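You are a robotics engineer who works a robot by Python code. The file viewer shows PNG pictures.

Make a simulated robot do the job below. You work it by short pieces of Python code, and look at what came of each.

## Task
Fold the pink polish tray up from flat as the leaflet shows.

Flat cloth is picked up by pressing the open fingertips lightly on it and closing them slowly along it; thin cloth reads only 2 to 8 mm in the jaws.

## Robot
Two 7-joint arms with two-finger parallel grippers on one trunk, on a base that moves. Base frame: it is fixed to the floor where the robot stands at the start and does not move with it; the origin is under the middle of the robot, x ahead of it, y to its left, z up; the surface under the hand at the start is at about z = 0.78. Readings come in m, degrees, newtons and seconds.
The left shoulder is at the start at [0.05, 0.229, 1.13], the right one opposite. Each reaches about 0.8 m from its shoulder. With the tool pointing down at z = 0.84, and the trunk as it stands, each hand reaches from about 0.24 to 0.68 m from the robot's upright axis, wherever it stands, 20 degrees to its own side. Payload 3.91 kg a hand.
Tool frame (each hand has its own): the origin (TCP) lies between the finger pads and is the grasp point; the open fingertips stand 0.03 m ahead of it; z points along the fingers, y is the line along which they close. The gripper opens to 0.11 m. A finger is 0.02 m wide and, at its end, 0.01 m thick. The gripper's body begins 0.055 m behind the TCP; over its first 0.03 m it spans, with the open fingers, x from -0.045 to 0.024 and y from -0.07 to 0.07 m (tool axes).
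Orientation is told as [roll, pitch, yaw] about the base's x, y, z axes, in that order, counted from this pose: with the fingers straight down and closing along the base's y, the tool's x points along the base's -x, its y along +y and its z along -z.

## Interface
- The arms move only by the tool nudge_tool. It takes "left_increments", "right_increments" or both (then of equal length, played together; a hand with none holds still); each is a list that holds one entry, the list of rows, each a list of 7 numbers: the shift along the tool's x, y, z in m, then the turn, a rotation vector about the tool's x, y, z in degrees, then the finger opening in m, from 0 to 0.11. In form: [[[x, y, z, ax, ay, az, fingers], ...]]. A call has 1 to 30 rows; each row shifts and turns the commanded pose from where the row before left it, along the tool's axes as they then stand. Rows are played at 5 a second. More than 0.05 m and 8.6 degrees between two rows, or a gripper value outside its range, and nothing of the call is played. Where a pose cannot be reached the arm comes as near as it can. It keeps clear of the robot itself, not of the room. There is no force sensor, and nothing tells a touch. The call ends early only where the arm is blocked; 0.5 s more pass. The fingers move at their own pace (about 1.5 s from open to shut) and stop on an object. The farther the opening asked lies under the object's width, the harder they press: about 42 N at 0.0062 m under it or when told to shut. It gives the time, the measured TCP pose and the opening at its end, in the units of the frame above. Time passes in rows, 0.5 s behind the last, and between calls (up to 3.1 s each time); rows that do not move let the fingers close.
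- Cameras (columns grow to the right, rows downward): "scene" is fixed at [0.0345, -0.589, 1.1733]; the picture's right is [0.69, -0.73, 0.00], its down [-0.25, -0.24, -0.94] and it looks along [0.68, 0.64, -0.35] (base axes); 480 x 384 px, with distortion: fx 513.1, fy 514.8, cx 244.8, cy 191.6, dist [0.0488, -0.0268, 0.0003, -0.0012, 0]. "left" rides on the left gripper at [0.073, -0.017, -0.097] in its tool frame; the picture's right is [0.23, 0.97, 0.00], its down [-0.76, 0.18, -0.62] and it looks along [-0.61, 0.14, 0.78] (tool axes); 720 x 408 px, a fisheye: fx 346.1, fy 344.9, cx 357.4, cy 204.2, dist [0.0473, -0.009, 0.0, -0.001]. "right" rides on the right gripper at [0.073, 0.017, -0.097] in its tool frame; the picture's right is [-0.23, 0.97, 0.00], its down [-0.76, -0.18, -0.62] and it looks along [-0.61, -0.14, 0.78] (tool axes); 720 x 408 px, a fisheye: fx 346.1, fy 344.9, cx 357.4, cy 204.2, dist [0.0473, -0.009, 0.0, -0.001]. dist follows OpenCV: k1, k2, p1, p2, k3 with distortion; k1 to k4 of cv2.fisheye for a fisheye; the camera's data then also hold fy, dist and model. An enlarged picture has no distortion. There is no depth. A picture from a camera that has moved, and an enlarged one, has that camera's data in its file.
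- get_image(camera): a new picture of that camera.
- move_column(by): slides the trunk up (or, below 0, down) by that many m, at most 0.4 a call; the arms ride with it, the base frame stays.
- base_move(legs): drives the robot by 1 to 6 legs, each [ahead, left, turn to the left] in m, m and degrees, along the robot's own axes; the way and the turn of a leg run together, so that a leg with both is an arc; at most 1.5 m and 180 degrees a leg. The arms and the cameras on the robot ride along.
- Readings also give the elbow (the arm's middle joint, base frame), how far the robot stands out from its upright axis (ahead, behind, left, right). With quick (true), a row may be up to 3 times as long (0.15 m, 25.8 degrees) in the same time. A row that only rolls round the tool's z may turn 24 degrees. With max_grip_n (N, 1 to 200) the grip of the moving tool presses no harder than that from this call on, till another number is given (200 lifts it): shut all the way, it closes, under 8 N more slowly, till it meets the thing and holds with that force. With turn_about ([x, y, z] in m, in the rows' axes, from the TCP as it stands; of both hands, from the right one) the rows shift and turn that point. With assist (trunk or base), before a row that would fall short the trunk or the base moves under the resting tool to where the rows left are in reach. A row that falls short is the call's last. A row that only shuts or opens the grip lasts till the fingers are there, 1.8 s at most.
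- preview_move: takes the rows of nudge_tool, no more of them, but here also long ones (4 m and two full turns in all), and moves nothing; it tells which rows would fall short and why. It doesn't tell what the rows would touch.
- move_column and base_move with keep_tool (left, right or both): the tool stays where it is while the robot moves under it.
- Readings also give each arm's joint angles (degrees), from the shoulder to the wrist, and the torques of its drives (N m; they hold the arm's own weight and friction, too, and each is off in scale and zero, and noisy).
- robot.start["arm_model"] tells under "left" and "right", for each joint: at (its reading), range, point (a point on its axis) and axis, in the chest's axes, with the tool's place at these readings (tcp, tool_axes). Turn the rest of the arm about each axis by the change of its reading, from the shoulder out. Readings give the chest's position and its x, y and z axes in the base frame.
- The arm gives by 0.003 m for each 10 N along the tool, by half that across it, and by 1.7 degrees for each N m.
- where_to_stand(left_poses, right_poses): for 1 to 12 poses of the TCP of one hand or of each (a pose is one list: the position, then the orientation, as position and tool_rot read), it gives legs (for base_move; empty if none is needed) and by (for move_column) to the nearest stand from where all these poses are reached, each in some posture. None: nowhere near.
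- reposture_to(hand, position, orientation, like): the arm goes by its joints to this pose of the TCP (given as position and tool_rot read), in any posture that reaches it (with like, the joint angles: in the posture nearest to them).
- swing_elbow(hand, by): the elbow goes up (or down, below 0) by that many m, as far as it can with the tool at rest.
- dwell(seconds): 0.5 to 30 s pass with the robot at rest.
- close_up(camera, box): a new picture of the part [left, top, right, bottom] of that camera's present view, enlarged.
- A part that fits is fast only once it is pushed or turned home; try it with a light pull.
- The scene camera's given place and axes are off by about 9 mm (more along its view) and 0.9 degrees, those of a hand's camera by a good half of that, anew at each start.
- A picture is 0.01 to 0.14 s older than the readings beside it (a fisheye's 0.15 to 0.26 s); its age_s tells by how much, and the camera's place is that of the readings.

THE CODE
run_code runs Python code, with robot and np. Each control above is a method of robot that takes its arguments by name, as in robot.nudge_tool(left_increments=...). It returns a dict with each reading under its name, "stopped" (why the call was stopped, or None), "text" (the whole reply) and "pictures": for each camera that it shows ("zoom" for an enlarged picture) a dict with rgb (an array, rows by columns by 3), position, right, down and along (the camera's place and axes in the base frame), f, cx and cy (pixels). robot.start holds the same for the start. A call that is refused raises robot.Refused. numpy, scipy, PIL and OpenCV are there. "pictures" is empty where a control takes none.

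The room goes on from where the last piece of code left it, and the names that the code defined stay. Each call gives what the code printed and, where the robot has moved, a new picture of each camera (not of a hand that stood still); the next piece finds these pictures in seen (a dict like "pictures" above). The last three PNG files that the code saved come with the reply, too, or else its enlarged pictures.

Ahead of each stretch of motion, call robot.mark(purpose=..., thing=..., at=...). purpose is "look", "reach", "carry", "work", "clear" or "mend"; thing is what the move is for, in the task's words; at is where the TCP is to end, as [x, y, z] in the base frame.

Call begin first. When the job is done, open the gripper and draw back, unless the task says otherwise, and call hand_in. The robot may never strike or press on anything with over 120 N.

Request:
begin()

```text
The code runs in /workdir/runs/start0.
time: 0.0
left_position: [0.3689, 0.1943, 1.0418]
left_tool_rot: [0.0, -0.1, 0.0]
left_width: 0.1099
left_joint angles: [100.1, 52.7, -81.3, 120.9, 104.1, -101.1, 70.0]
left_joint torques: [9.69, -0.76, 5.73, -1.5, 0.03, -0.07, -0.01]
left_elbow: [0.2511, 0.4663, 1.1684]
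right_position: [0.3961, -0.1296, 1.1077]
right_tool_rot: [0.0, 0.0, 0.0]
right_width: 0.1102
right_joint angles: [96.1, 34.0, -65.3, 106.5, -76.1, 115.2, -103.3]
right_joint torques: [8.42, -0.12, 4.47, -1.18, -0.06, -0.13, -0.06]
right_elbow: [0.3166, -0.3874, 1.1678]
trunk travel left (down, up): [-0.35, 0.153]
robot x, y, heading: [-0.0042, 0.0008, 0.1]
stands out: [0.441, 0.295, 0.526, 0.455]
chest position: [-0.0, 0.0002, 1.1297]
chest axes: [[1.0, 0.0, 0.0], [0.0, 1.0, 0.0], [0.0, 0.0, 1.0]]
at 0 s; pictures: scene, right, left
```

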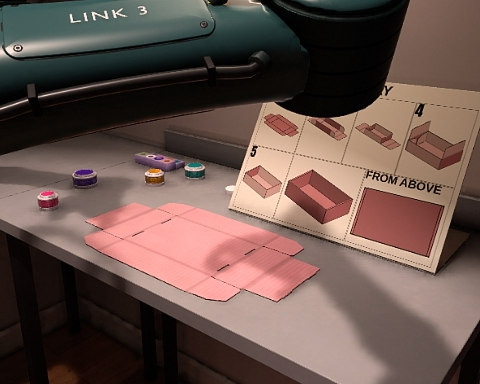

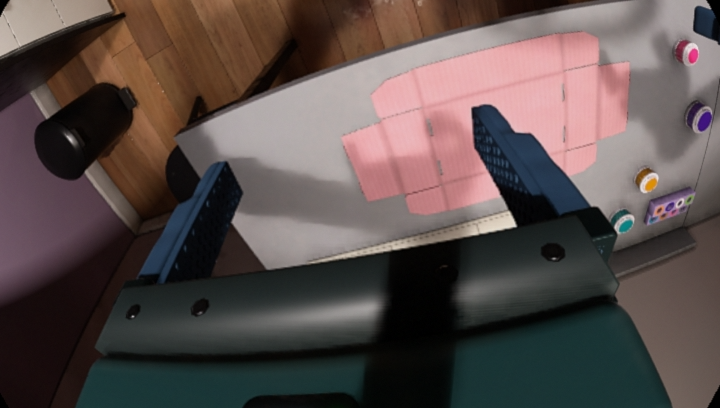

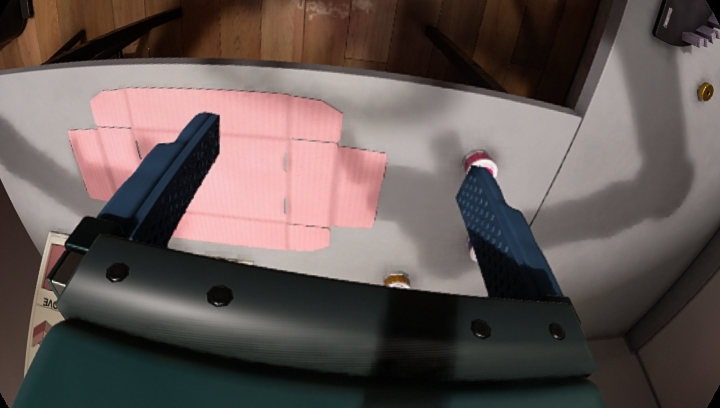

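```python
from PIL import Image
import cv2, os
print(robot.start.keys())
print(robot.start['arm_model'])
for c,p in robot.start['pictures'].items(): print(c,{k:v for k,v in p.items() if k!='rgb'})
def save(p,n): Image.fromarray(p['rgb'] if isinstance(p,dict) else p).save(n)
z=robot.close_up(camera='scene',box=[230,80,480,280]); save(z['pictures']['zoom'],'a.png'); print(z['text'])
z=robot.close_up(camera='scene',box=[250,95,360,175]); save(z['pictures']['zoom'],'b.png')
z=robot.close_up(camera='scene',box=[350,95,480,185]); save(z['pictures']['zoom'],'c.png')
```

```text
dict_keys(['stopped', 'text', 'time', 'left_position', 'left_tool_rot', 'left_width', 'left_joint angles', 'left_joint torques', 'left_elbow', 'right_position', 'right_tool_rot', 'right_width', 'right_joint angles', 'right_joint torques', 'right_elbow', 'trunk travel left (down, up)', 'robot x, y, heading', 'stands out', 'chest position', 'chest axes', 'pictures', 'arm_model'])
{'left': {'at': [100.08, 52.73, -81.27, 120.89, 104.06, -101.06, 70.03], 'range': [[-66.0, 170.0], [-23.0, 147.0], [-147.0, 147.0], [2.0, 144.0], [-164.0, 164.0], [-115.0, 115.0], [-172.0, 172.0]], 'point': [[0.05, 0.1646, 0.0], [0.05, 0.229, 0.0], [0.1054, 0.303, 0.0099], [0.2498, 0.4637, 0.0386], [0.2999, 0.3827, 0.0618], [0.3684, 0.1946, 0.101], [0.3684, 0.1946, 0.046]], 'axis': [[0.0, -1.0, 0.0], [-0.175, 0.0, 0.9846], [-0.5962, -0.7958, -0.106], [0.2919, -0.0919, -0.952], [-0.3357, 0.9222, -0.192], [-0.9397, -0.3421, 0.0001], [0.0, 0.0002, 1.0]], 'slides': [False, False, False, False, False, False, False], 'tcp': [0.3684, 0.1946, -0.089], 'tool_axes': [[-1.0, -0.0006, 0.0], [-0.0006, 1.0, -0.0002], [0.0, -0.0002, -1.0]]}, 'right': {'at': [96.08, 34.03, -65.29, 106.46, -76.1, 115.16, -103.35], 'range': [[-66.0, 170.0], [-23.0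, 147.0], [-147.0, 147.0], [2.0, 144.0], [-164.0, 164.0], [-115.0, 115.0], [-172.0, 172.0]], 'point': [[0.05, -0.1646, 0.0], [0.05, -0.229, 0.0], [0.1266, -0.281, 0.0082], [0.3147, -0.3874, 0.0366], [0.3532, -0.3094, 0.0818], [0.3958, -0.1297, 0.1685], [0.3958, -0.1297, 0.1135]], 'axis': [[0.0, -1.0, 0.0], [0.1059, 0.0, -0.9944], [0.8241, -0.5597, 0.0878], [-0.3288, -0.3464, 0.8786], [0.2089, 0.8806, 0.4254], [-0.973, 0.2308, 0.0002], [-0.0002, 0.0002, -1.0]], 'slides': [False, False, False, False, False, False, False], 'tcp': [0.3958, -0.1297, -0.0215], 'tool_axes': [[-1.0, -0.0001, 0.0002], [-0.0001, 1.0, 0.0002], [-0.0002, 0.0002, -1.0]]}}
scene {'position': array([ 0.0345, -0.589 ,  1.1733]), 'right': array([ 0.6858, -0.7277,  0.    ]), 'down': array([-0.2519, -0.2374, -0.9382]), 'along': array([ 0.6828,  0.6434, -0.3462]), 'f': 513.1, 'cx': 244.8, 'cy': 191.6, 'fy': 514.8, 'dist': array([ 0.0488, -0.0268,  0.0003, -0.0012,  0.    ]), 'model': 'radial', 'age_s': 0.045}
right {'position': array([ 0.3234, -0.1135,  1.206 ]), 'right': array([2.281e-01, 9.737e-01, 3.000e-04]), 'down': array([ 0.7612, -0.1784,  0.6235]), 'along': array([ 0.6071, -0.142 , -0.7818]), 'f': 346.1, 'cx': 357.4, 'cy': 204.2, 'fy': 344.9, 'dist': array([ 0.0473, -0.009 ,  0.    , -0.001 ]), 'model': 'fisheye', 'age_s': 0.191}
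left {'position': array([0.2959, 0.1776, 1.1377]), 'right': array([-2.273e-01,  9.738e-01,  9.000e-04]), 'down': array([0.7619, 0.1773, 0.623 ]), 'along': array([ 0.6065,  0.1423, -0.7823]), 'f': 346.1, 'cx': 357.4, 'cy': 204.2, 'fy': 344.9, 'dist': array([ 0.0473, -0.009 ,  0.    , -0.001 ]), 'model': 'fisheye', 'age_s': 0.185}
1.93 times; it has an f, cx and cy of its own
at 0 s; pictures: a.png, b.png, c.png
```

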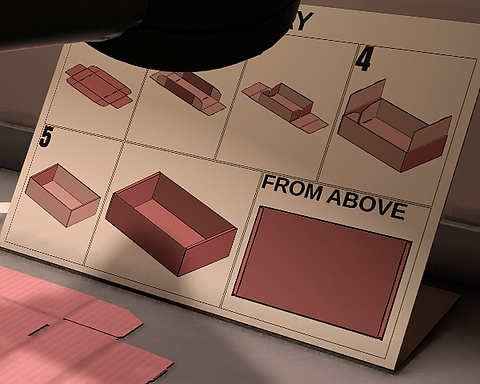

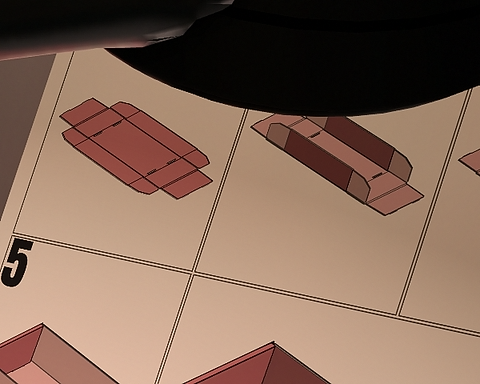

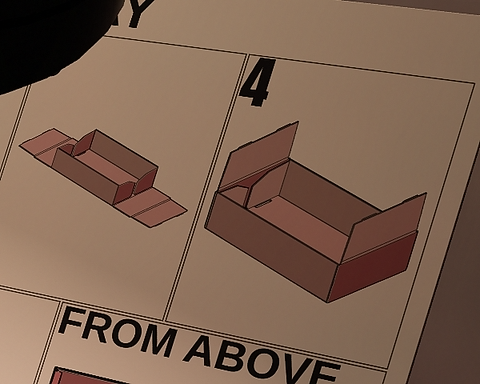

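```python
def zoom(cam,box,n,up=2):
    z=robot.close_up(camera=cam,box=box)['pictures']['zoom']
    im=Image.fromarray(z['rgb']); im=im.resize((im.width*up,im.height*up),Image.LANCZOS); im.save(n); return z
zoom('scene',[400,100,480,180],'a.png')
zoom('scene',[335,105,415,169],'b.png')
zoom('scene',[236,145,360,235],'c.png')
```

```text
at 0 s; pictures: a.png, b.png, c.png
```

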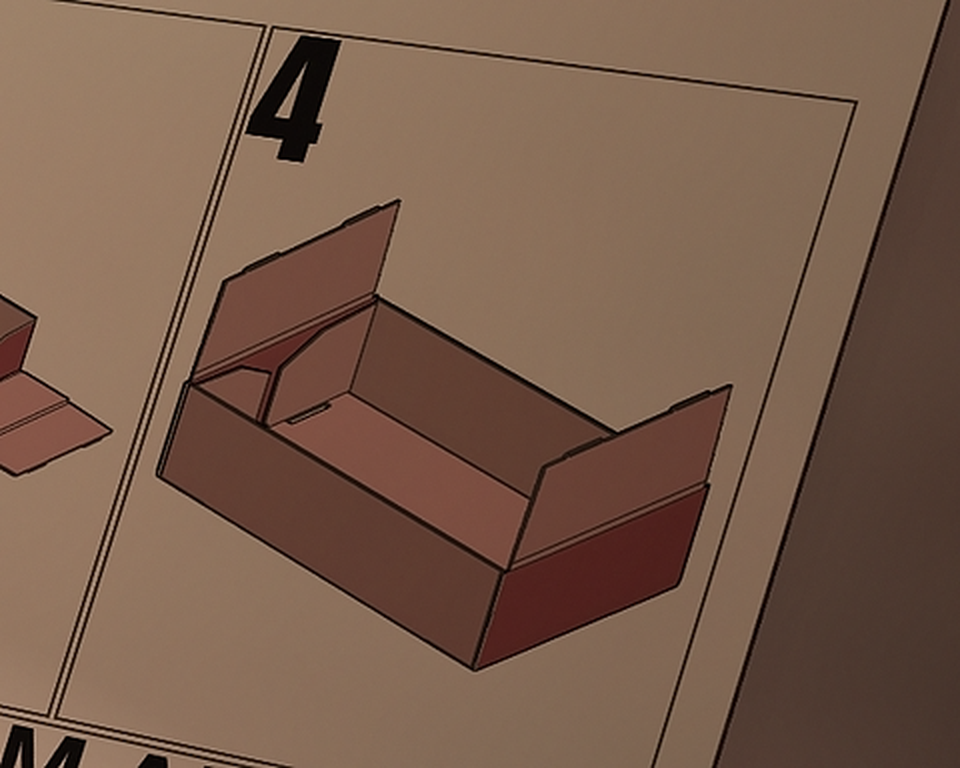

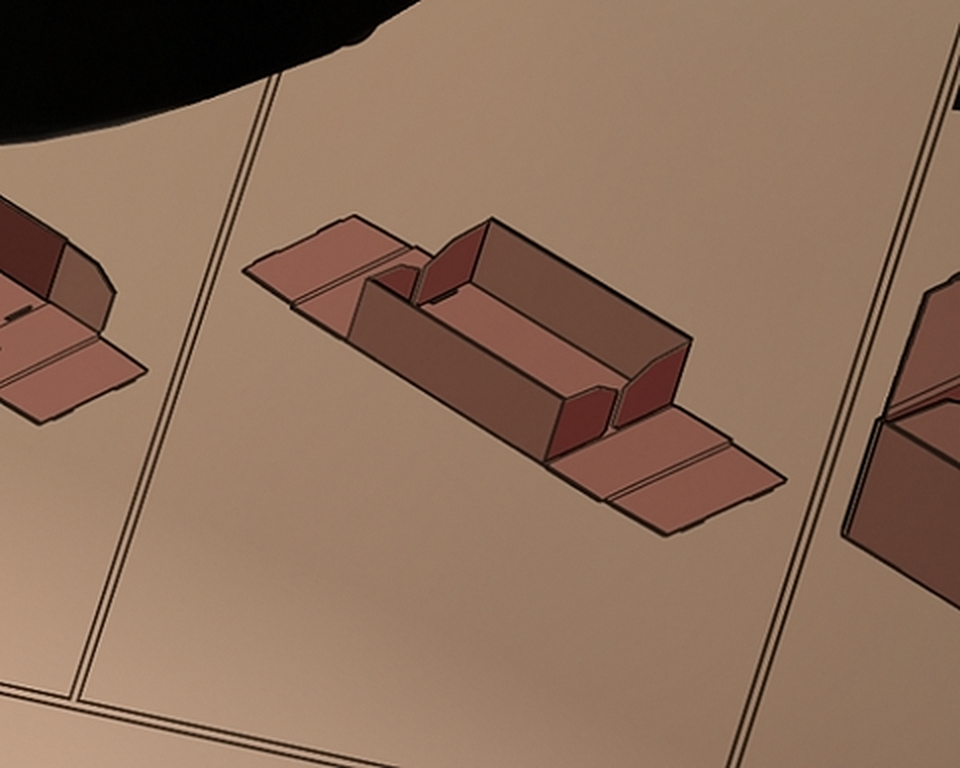

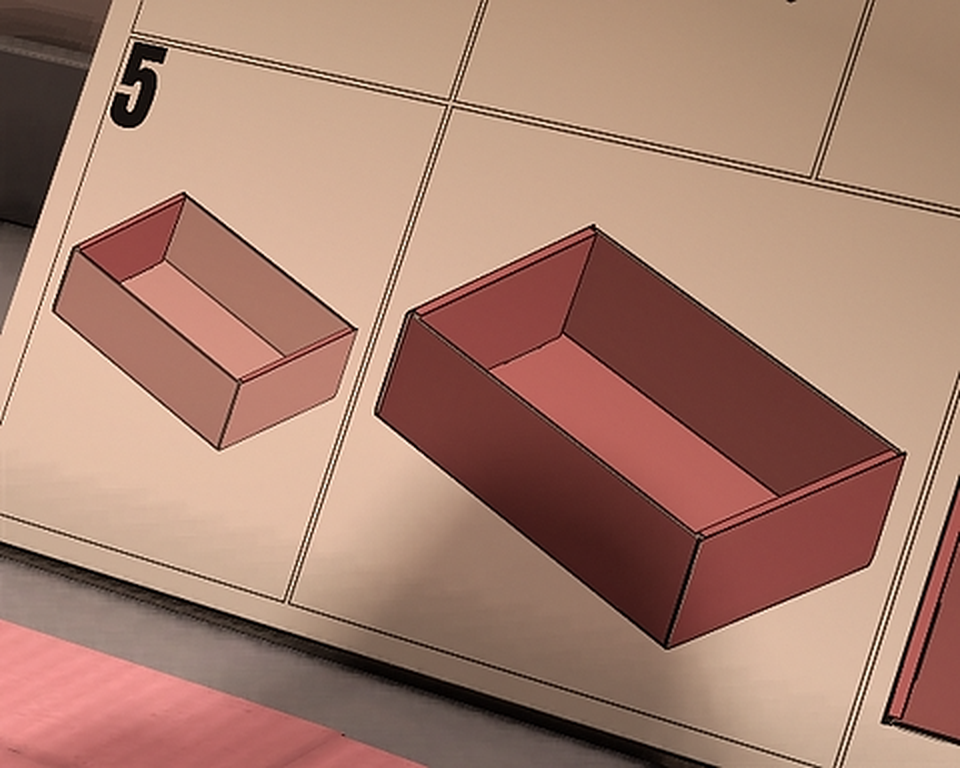

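```python
zs=zoom('scene',[75,150,335,330],'a.png',3)
zr=zoom('right',[330,20,650,230],'b.png')
zl=zoom('left',[55,70,405,270],'c.png')
for z in (zs,zr,zl): print({k:(v if k!='rgb' else v.shape) for k,v in z.items()})
```

```text
{'position': array([ 0.0345, -0.589 ,  1.1733]), 'right': array([ 0.6858, -0.7277,  0.    ]), 'down': array([-0.2519, -0.2374, -0.9382]), 'along': array([ 0.6828,  0.6434, -0.3462]), 'f': 951.7, 'cx': 312.9, 'cy': 102.9, 'age_s': 0.045, 'rgb': (384, 480, 3)}
{'position': array([ 0.3234, -0.1135,  1.206 ]), 'right': array([2.281e-01, 9.737e-01, 3.000e-04]), 'down': array([ 0.7612, -0.1784,  0.6235]), 'along': array([ 0.6071, -0.142 , -0.7818]), 'f': 550.2, 'cx': 47.6, 'cy': 546.0, 'age_s': 0.191, 'rgb': (720, 720, 3)}
{'position': array([0.2959, 0.1776, 1.1377]), 'right': array([-2.273e-01,  9.738e-01,  9.000e-04]), 'down': array([0.7619, 0.1773, 0.623 ]), 'along': array([ 0.6065,  0.1423, -0.7823]), 'f': 530.1, 'cx': 643.2, 'cy': 436.4, 'age_s': 0.185, 'rgb': (720, 720, 3)}
at 0 s; pictures: a.png, b.png, c.png
```

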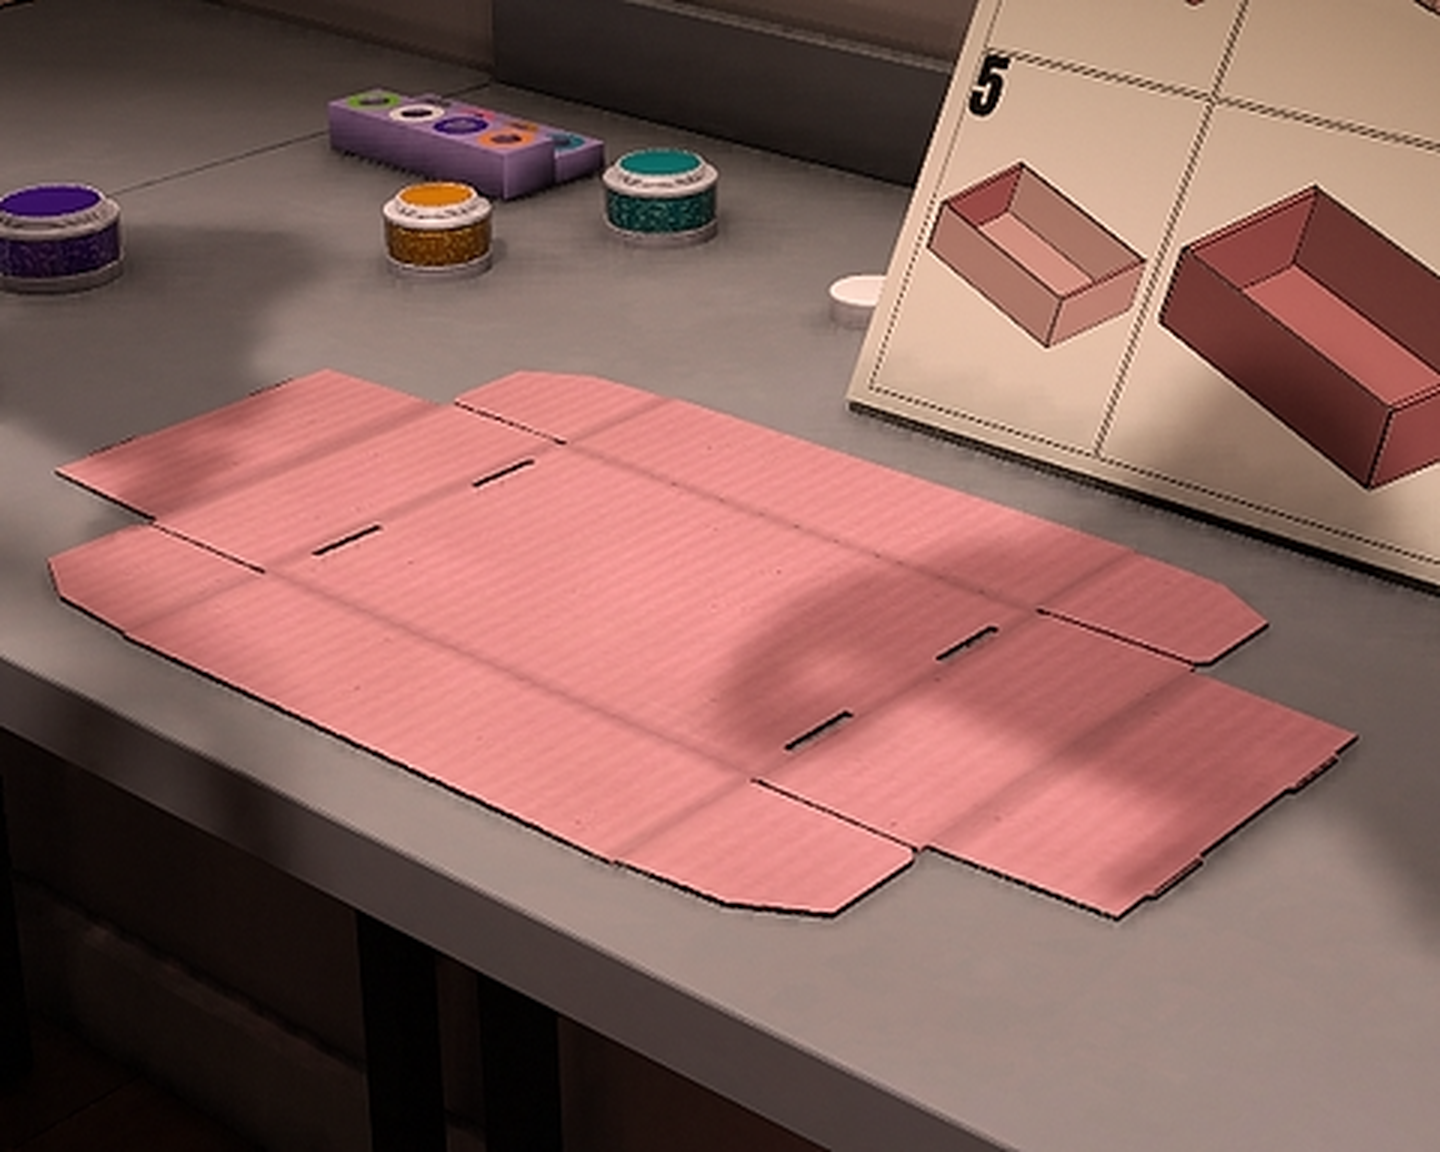

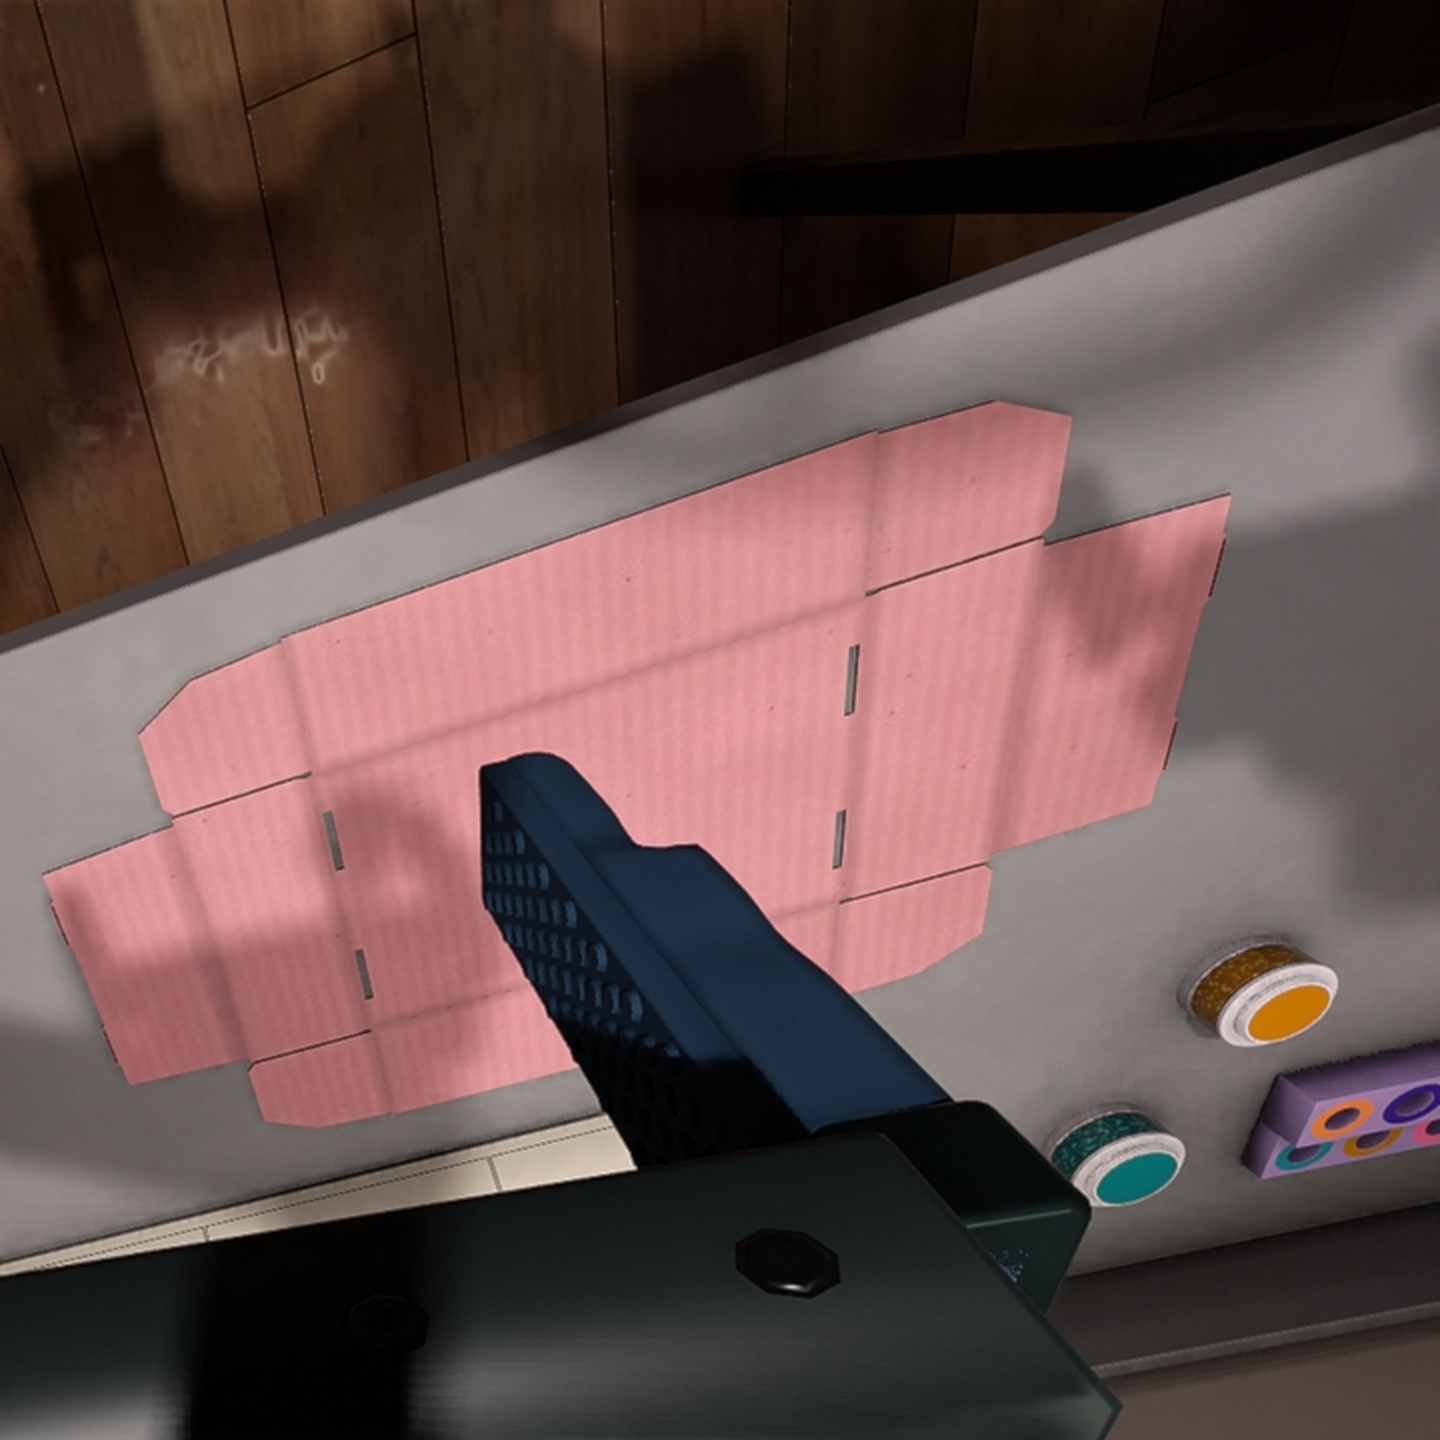

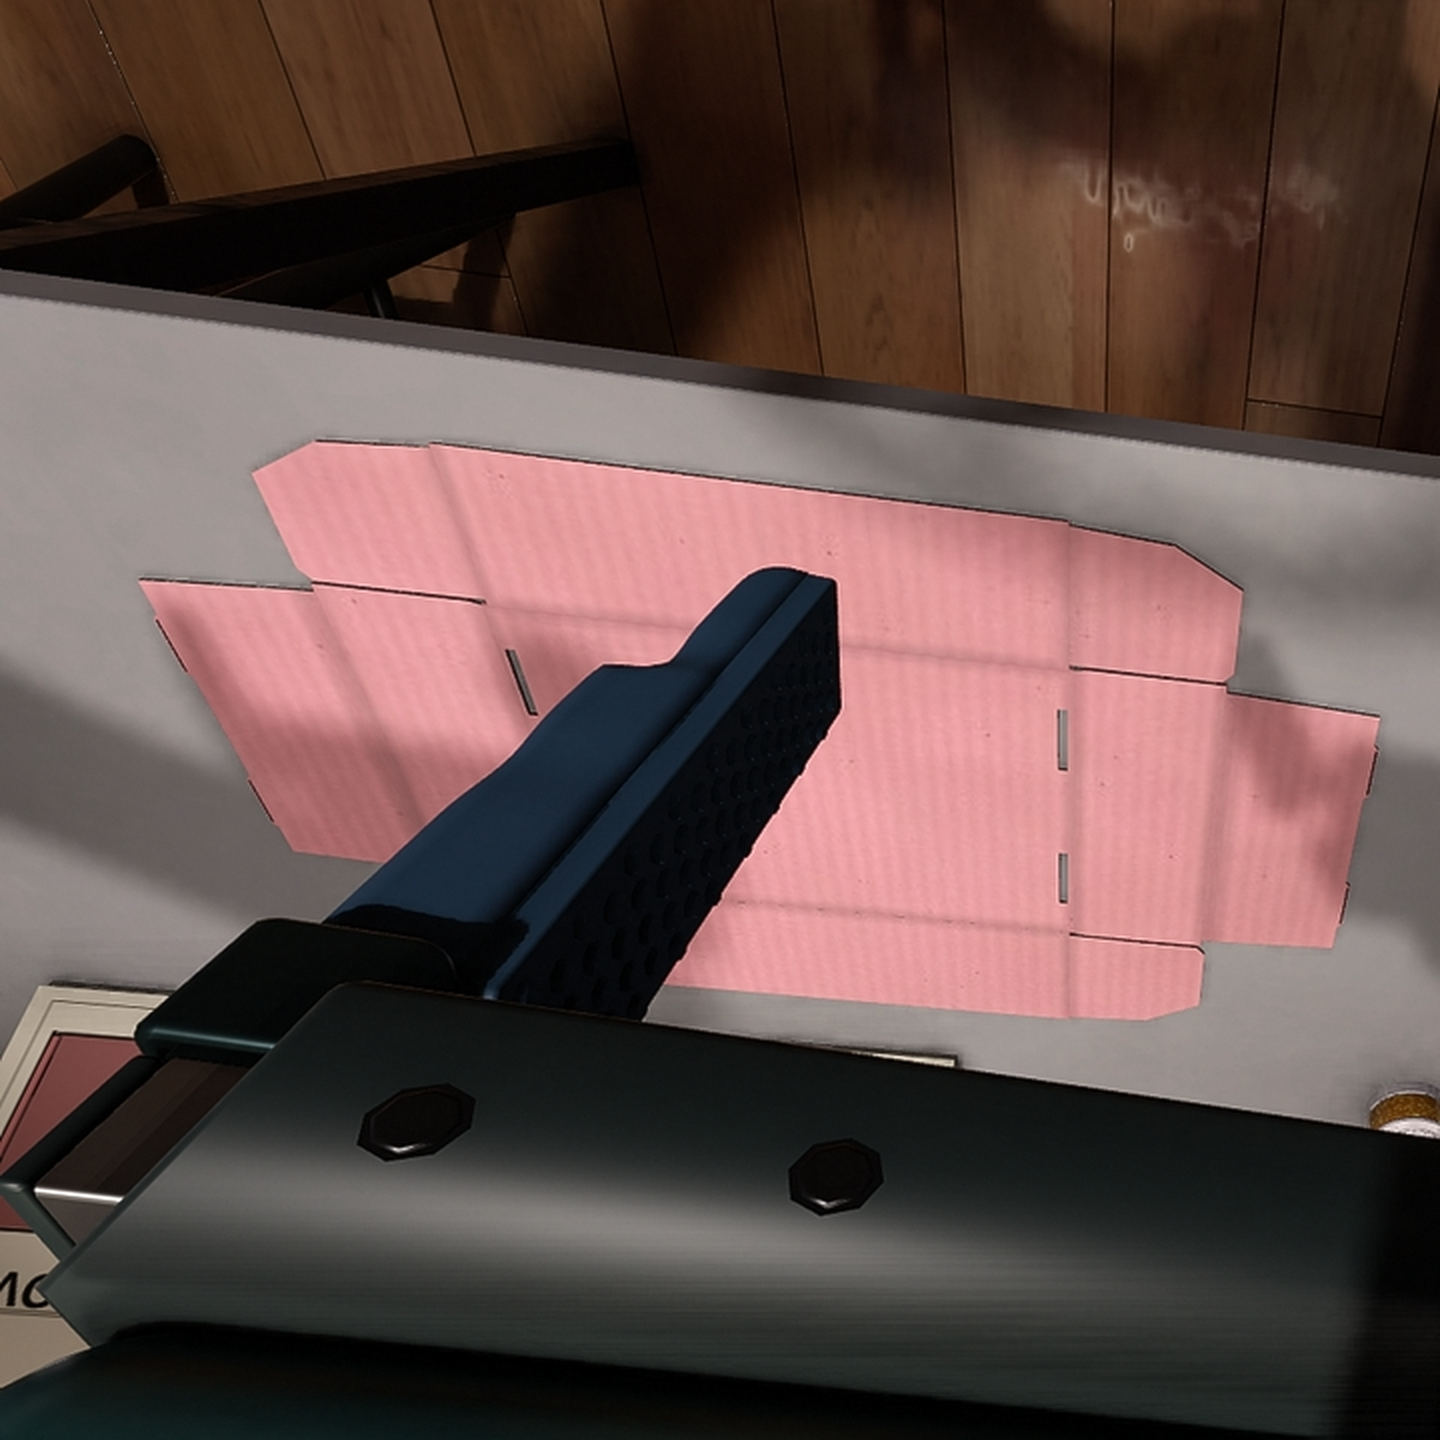

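```python
from scipy.spatial.transform import Rotation as Rot
from scipy.optimize import least_squares
np.set_printoptions(precision=4,suppress=True,linewidth=160)
def ray(z,u,v,up=1):
    u=(u+0.5)/up-0.5; v=(v+0.5)/up-0.5
    x=(u-z['cx'])/z['f']; y=(v-z['cy'])/z.get('fy',z['f'])
    if z.get('model')=='fisheye':
        x,y=cv2.fisheye.undistortPoints(np.array([[[x,y]]],float),np.eye(3),np.array(z['dist'],float))[0,0]
    elif z.get('model')=='radial':
        x,y=cv2.undistortPoints(np.array([[[x,y]]],float),np.eye(3),np.array(z['dist'],float))[0,0]
    d=z['along']+x*z['right']+y*z['down']; return np.array(z['position']),d/np.linalg.norm(d)
def onz(z,u,v,h,up=1):
    o,d=ray(z,u,v,up); return o+d*(h-o[2])/d[2]
def tri(rs):
    A=sum(np.eye(3)-np.outer(d,d) for o,d in rs); b=sum((np.eye(3)-np.outer(d,d))@o for o,d in rs)
    p=np.linalg.solve(A,b); return p,[np.linalg.norm(np.cross(p-o,d)) for o,d in rs]
S=dict(NR=(752,781),FR=(1038,611),NL=(264,571),FL=(565,442),RtN=(1117,915),RtF=(1357,737),LtN=(56,470),LtF=(328,369),NwR=(615,863),NwL=(124,633),FwR=(1134,551),FwL=(665,396),eNR1=(834,912),eNR2=(727,903),eFR1=(1267,624),eFR2=(1225,584),eNL1=(48,562),eNL2=(61,598),eFL1=(521,372),eFL2=(595,376))
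Rr=dict(NR=(310,774),FR=(370,1031),NL=(867,594),FL=(840,902),RtN=(43,875),RtF=(131,1084),LtN=(1231,493),LtF=(1151,803),NwR=(281,638),NwL=(878,431),FwR=(392,1114),eNR1=(139,735),eNR2=(190,682),eNL1=(1072,416),eNL2=(998,401),eFL1=(982,934),eFL2=(921,972),eFR1=(265,1120),eFR2=(316,1128))
Ll=dict(NR=(484,602),NL=(1070,668),FL=(1070,934),RtN=(138,578),RtF=(294,851),LtN=(1380,716),LtF=(1333,947),NwR=(430,443),NwL=(1069,521),FwL=(1069,1018),eNR1=(252,472),eNR2=(315,440),eNL1=(1243,590),eNL2=(1175,545),eFL1=(1200,1005),eFL2=(1148,1020))
for k in S:
    rs=[ray(zs,*S[k],3)]
    h=[]
    if k in Rr: h.append(ray(zr,*Rr[k],2))
    if k in Ll: h.append(ray(zl,*Ll[k],2))
    p,e=tri(rs+h)
    print(k,p,np.array(e), tri(h) if len(h)==2 else '')
```

```text
NR [ 0.5165 -0.0677  0.7739] [0.0049 0.0014 0.0041] (array([ 0.5184, -0.0686,  0.7752]), [np.float64(0.001781282775756038), np.float64(0.0017812827757561355)])
FR [ 0.651  -0.0537  0.7719] [0.0024 0.0024] 
NL [0.495  0.1406 0.7756] [0.0028 0.0024 0.0032] (array([0.4975, 0.1404, 0.773 ]), [np.float64(0.00222904711809045), np.float64(0.002229047118090487)])
FL [0.63   0.1542 0.7753] [0.0017 0.0024 0.003 ] (array([0.6325, 0.1543, 0.7734]), [np.float64(0.0024395880511898357), np.float64(0.0024395880511899155)])
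RtN [ 0.5351 -0.1856  0.7735] [0.0053 0.0016 0.0039] (array([ 0.5368, -0.1863,  0.7756]), [np.float64(0.0013115153886062193), np.float64(0.0013115153886060324)])
RtF [ 0.6579 -0.1731  0.7725] [0.0054 0.0009 0.0046] (array([ 0.6582, -0.173 ,  0.7761]), [np.float64(0.001825011477828337), np.float64(0.0018250114778283466)])
LtN [0.489  0.2592 0.7761] [0.0021 0.0036 0.0027] (array([0.4924, 0.2616, 0.7697]), [np.float64(0.0024621609724933325), np.float64(0.002462160972493542)])
LtF [0.6108 0.2723 0.7758] [0.0011 0.0034 0.0028] (array([0.6138, 0.2739, 0.7719]), [np.float64(0.0028132877751851117), np.float64(0.002813287775185154)])
NwR [ 0.461  -0.0728  0.7733] [0.0041 0.0009 0.0037] (array([ 0.4626, -0.0735,  0.7747]), [np.float64(0.0017194895406653008), np.float64(0.0017194895406653528)])
NwL [0.4398 0.1343 0.7752] [0.0028 0.0025 0.0025] (array([0.4422, 0.1342, 0.7715]), [np.float64(0.0016594462907786878), np.float64(0.001659446290778636)])
FwR [ 0.7064 -0.0468  0.7717] [0.0022 0.0022] 
FwL [0.6834 0.1608 0.7773] [0.0026 0.0026] 
eNR1 [ 0.4845 -0.1325  0.7739] [0.0047 0.0013 0.0038] (array([ 0.4862, -0.1333,  0.7756]), [np.float64(0.0014541373186065165), np.float64(0.001454137318606186)])
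eNR2 [ 0.4686 -0.1091  0.7735] [0.0047 0.0013 0.0036] (array([ 0.4704, -0.1099,  0.775 ]), [np.float64(0.001346482843921463), np.float64(0.0013464828439216023)])
eFR1 [ 0.6957 -0.1104  0.7709] [0.0027 0.0027] 
eFR2 [ 0.7056 -0.0857  0.773 ] [0.0024 0.0024] 
eNL1 [0.4506 0.1976 0.7748] [0.0026 0.0027 0.0028] (array([0.4531, 0.1983, 0.7707]), [np.float64(0.0020967393322510984), np.float64(0.002096739332251275)])
eNL2 [0.4399 0.1715 0.7748] [0.0026 0.0021 0.0026] (array([0.442 , 0.1715, 0.772 ]), [np.float64(0.0017590791345743152), np.float64(0.001759079134574203)])
eFL1 [0.6626 0.22   0.7749] [0.0014 0.0025 0.0028] (array([0.6651, 0.2205, 0.7728]), [np.float64(0.002465943043364974), np.float64(0.002465943043365138)])
eFL2 [0.6789 0.1973 0.7746] [0.0005 0.0024 0.0027] (array([0.6797, 0.1974, 0.774 ]), [np.float64(0.0025474588742552583), np.float64(0.002547458874255103)])
at 0 s; pictures: none, as the robot has not moved
```

```python
def proj(z,P,up=1):
    P=np.atleast_2d(P)-z['position']
    c=np.stack([P@z['right'],P@z['down'],P@z['along']],1)
    x,y=c[:,0]/c[:,2],c[:,1]/c[:,2]
    if z.get('model')=='fisheye':
        r=np.hypot(c[:,0],c[:,1]); th=np.arctan2(r,c[:,2]); k=z['dist']
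        td=th*(1+k[0]*th**2+k[1]*th**4+k[2]*th**6+k[3]*th**8); x=td*c[:,0]/r; y=td*c[:,1]/r
    elif z.get('model')=='radial':
        k1,k2,p1,p2,k3=z['dist']; r2=x*x+y*y; g=1+k1*r2+k2*r2*r2
        x,y=x*g+2*p1*x*y+p2*(r2+2*x*x), y*g+p1*(r2+2*y*y)+2*p2*x*y
    u=z['f']*x+z['cx']; v=z.get('fy',z['f'])*y+z['cy']
    return np.stack([(u+0.5)*up-0.5,(v+0.5)*up-0.5],1)
def corr(z,e):
    M=np.stack([z['right'],z['down'],z['along']],1)
    U,_,Vt=np.linalg.svd(M); M=U@Vt
    M2=M@Rot.from_rotvec(e[3:6]).as_matrix()
    q=dict(z); q['position']=np.array(z['position'])+M@e[:3]; q['right'],q['down'],q['along']=M2.T
    return q
def model(g):
    a,b,tl,tw,wh,wl,e1a,e1b,e2a,e2b=g
    return dict(NR=(-a,-b),FR=(a,-b),NL=(-a,b),FL=(a,b),RtN=(-tw,-tl),RtF=(tw,-tl),LtN=(-tw,tl),LtF=(tw,tl),NwR=(-wh,-wl),NwL=(-wh,wl),FwR=(wh,-wl),FwL=(wh,wl),
      eNR1=(-e1a,-e1b),eNL1=(-e1a,e1b),eFR1=(e1a,-e1b),eFL1=(e1a,e1b),eNR2=(-e2a,-e2b),eNL2=(-e2a,e2b),eFR2=(e2a,-e2b),eFL2=(e2a,e2b))
def res(x):
    cx,cy,h,yaw=x[:4]; m=model(x[4:14]); R=Rot.from_euler('z',yaw).as_matrix(); r=[]
    for i,(z,D,up) in enumerate([(zs,S,3),(zr,Rr,2),(zl,Ll,2)]):
        e=x[14+6*i:20+6*i]; q=corr(z,e)
        for k,uv in D.items():
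            P=np.array([cx,cy,h])+R@np.array([*m[k],0]); r+=list((proj(q,P,up)[0]-uv)/1.5)
        s=1 if i==0 else 0.55
        r+=list(e[:3]/(0.005*s))+list(e[3:]/(np.radians(0.52)*s))
    return np.array(r)
x0=np.r_[0.573,0.043,0.774,0.1,0.0675,0.104,0.223,0.062,0.123,0.104,0.106,0.166,0.12,0.141,np.zeros(18)]
f=least_squares(res,x0,x_scale=0.01); X=f.x
print(X[:4],np.degrees(X[3])); print(X[4:14]); print(X[14:].reshape(3,6)); print(np.sqrt(np.mean(f.fun**2)))
print(np.sqrt(np.diag(np.linalg.inv(f.jac.T@f.jac)))[:14])
E={'scene':X[14:20],'right':X[20:26],'left':X[26:32]}
z1=zoom('left',[270,130,400,240],'a.png')
z2=zoom('scene',[215,245,325,310],'b.png',3)
z3=zoom('left',[410,140,560,290],'c.png',1)
```

```text
[0.5728 0.0437 0.7723 0.1011] 5.792723947307366
[0.068  0.105  0.2246 0.0613 0.1233 0.1046 0.1063 0.1665 0.1199 0.1417]
[[ 0.0035 -0.0083  0.0008 -0.0083 -0.0024 -0.0119]
 [-0.0007  0.0007 -0.0006  0.0055  0.0012  0.0047]
 [ 0.001  -0.003   0.0017  0.0036 -0.0012  0.0026]]
0.7244657718142307
[0.003  0.0022 0.0034 0.003  0.0005 0.0007 0.0016 0.0005 0.0009 0.0007 0.0008 0.0012 0.0009 0.001 ]
at 0 s; pictures: a.png, b.png, c.png
```

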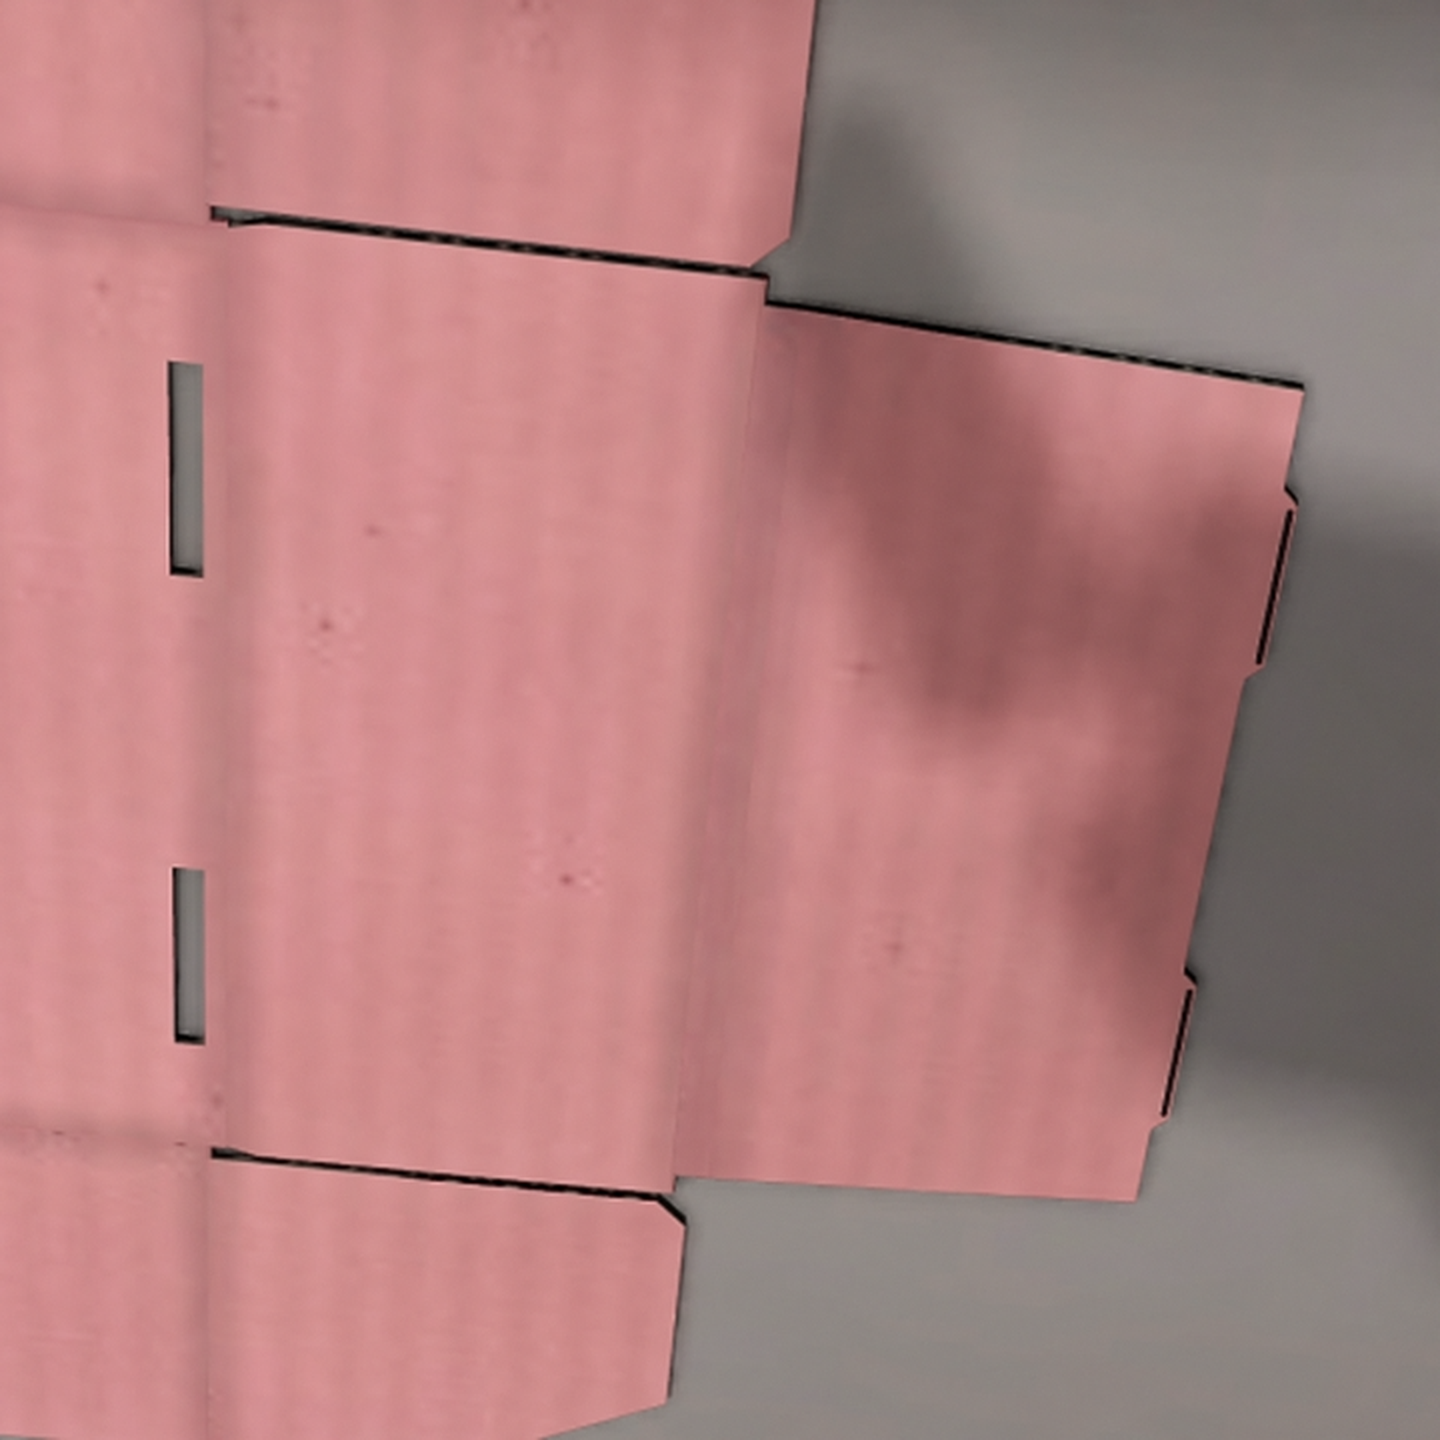

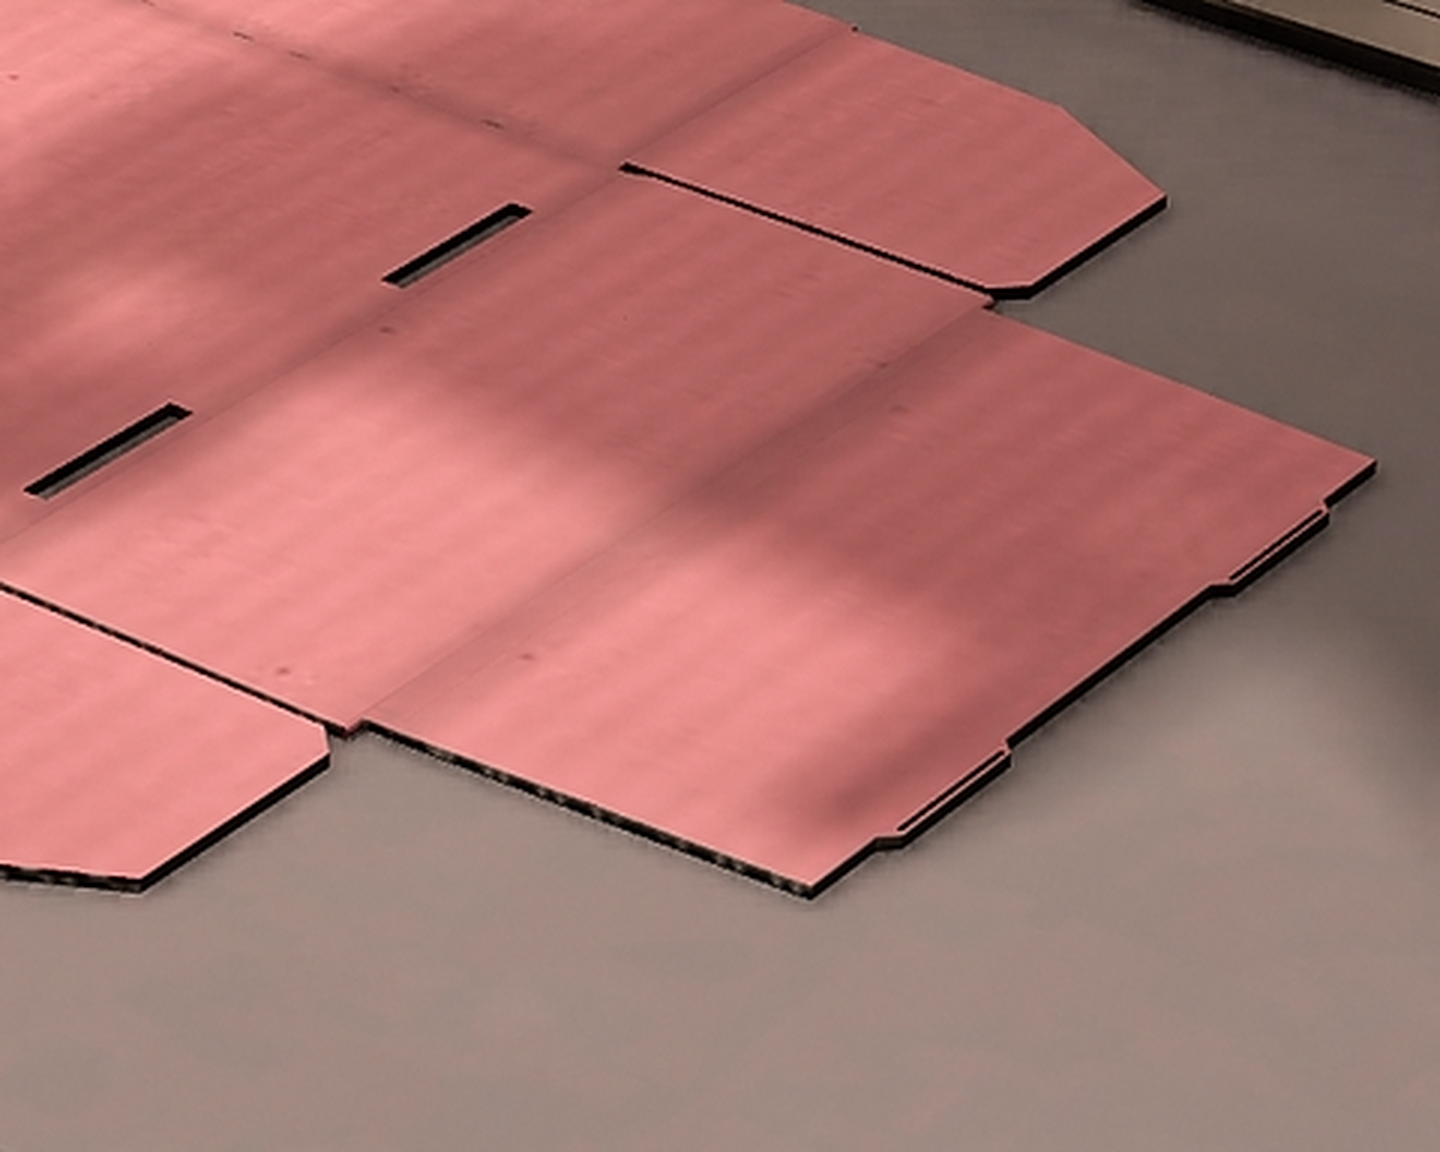

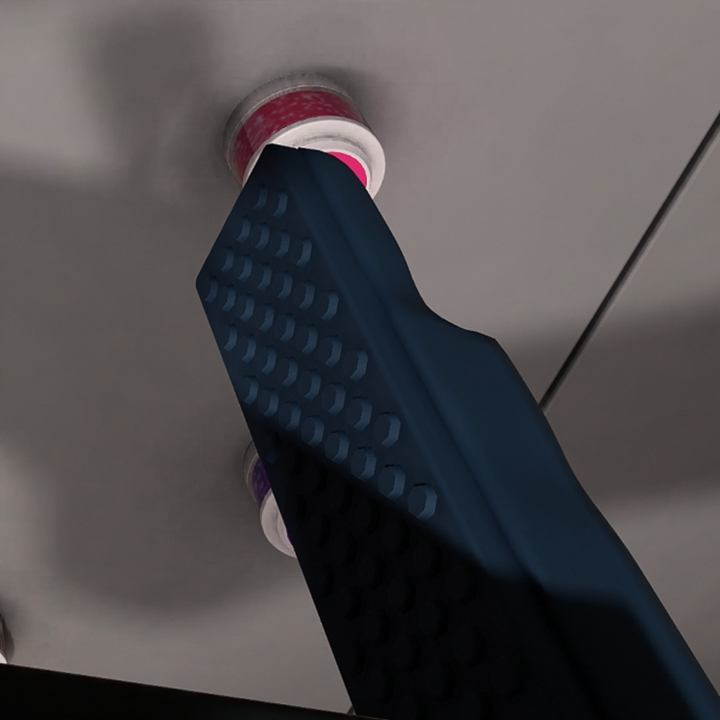

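```python
H=X[2]; C0=np.array([X[0],X[1],H]); RB=Rot.from_euler('z',X[3]).as_matrix()
def loc(P): return RB.T@(P-C0)
q=corr(z1,E['left'])
for n,uv in dict(slot_a=(169,361),slot_b=(203,364),slot_c=(203,576),slot2=(174,868),slot2b=(205,1044),earh=(211,207),endh=(229,225),endtopN=(768,277),stripN=(766,305),strip2=(797,312),flapN=(1303,388),tab=(1298,500),tab2=(1263,667),flapF=(1136,1200),stripF=(676,1177),strip2F=(710,1177),endtopF=(673,1191),earb=(750,263),earb2=(790,237)).items():
    print(n,loc(onz(q,*uv,H,2)))
q=corr(z2,E['scene']); a=onz(q,812,888,H,3); b=proj(q,a-[0,0,0.001],3); print('px per mm',b)
qs=corr(zs,E['scene']); ql=corr(zl,E['left']); qr=corr(zr,E['right'])
print('edge', onz(qs,0,657,H-.0015,3),onz(qs,1015,1150,H-.0015,3), onz(ql,0,295,H-.0015,2),onz(ql,1439,477,H-.0015,2),onz(qr,0,653,H-.0015,2),onz(qr,1439,122,H-.0015,2))
s0=corr(robot.start['pictures']['scene'],E['scene'])
print('leaflet',onz(qs,850,410,H-.0015,3),onz(s0,437,276,H-.0015), onz(ql,957,1056,H,2), onz(ql,48,984,H,2))
for n,uv in dict(pink=(48,205),purple=(84,184),orange=(155,183),teal=(194,176),white=(231,193)).items(): print(n,onz(s0,*uv,H))
# leaflet top right corner along plane
A=onz(qs,850,405,H+.002,3);B=onz(s0,437,272,H+.002); d=(B-A)/np.linalg.norm(B-A); 
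o,r=ray(s0,479,92); o2,r2=ray(s0,458,180)
t=((B-o2)@d)/(r2@d); print('pt on right edge',o2+t*r2,B)
Image.fromarray(robot.start['pictures']['scene']['rgb']).resize((1440,1152),Image.LANCZOS).save('a.png')
```

```text
slot_a [-0.0486  0.1003  0.    ]
slot_b [-0.0487  0.104   0.    ]
slot_c [-0.0208  0.1039  0.    ]
slot2 [0.0221 0.1003 0.    ]
slot2b [0.0499 0.1041 0.    ]
earh [-0.0681  0.1049  0.    ]
endh [-0.0662  0.1068  0.    ]
endtopN [-0.0672  0.1649  0.    ]
stripN [-0.0637  0.165   0.    ]
strip2 [-0.0633  0.1684  0.    ]
flapN [-0.0608  0.225   0.    ]
tab [-0.0465  0.227   0.    ]
tab2 [-0.0235  0.227   0.    ]
flapF [0.0617 0.2251 0.    ]
stripF [0.0651 0.1649 0.    ]
strip2F [0.0645 0.1693 0.    ]
endtopF [0.0676 0.1647 0.    ]
earb [-0.0686  0.1628  0.    ]
earb2 [-0.0723  0.1668  0.    ]
px per mm [[811.7048 895.8113]]
edge [0.4063 0.1513 0.7708] [ 0.4462 -0.2304  0.7708] [ 0.4431 -0.1897  0.7708] [0.3968 0.2552 0.7708] [ 0.4409 -0.178   0.7708] [0.393  0.2836 0.7708]
leaflet [0.7264 0.1069 0.7708] [ 0.7704 -0.3173  0.7708] [0.7248 0.1075 0.7723] [ 0.7696 -0.3137  0.7723]
pink [0.4778 0.3862 0.7723]
purple [0.5957 0.4486 0.7723]
orange [0.7152 0.3401 0.7723]
teal [0.8127 0.3143 0.7723]
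white [0.795  0.1689 0.7723]
pt on right edge [ 0.8141 -0.3094  0.9183] [ 0.7763 -0.3142  0.7743]
at 0 s; pictures: a.png
```

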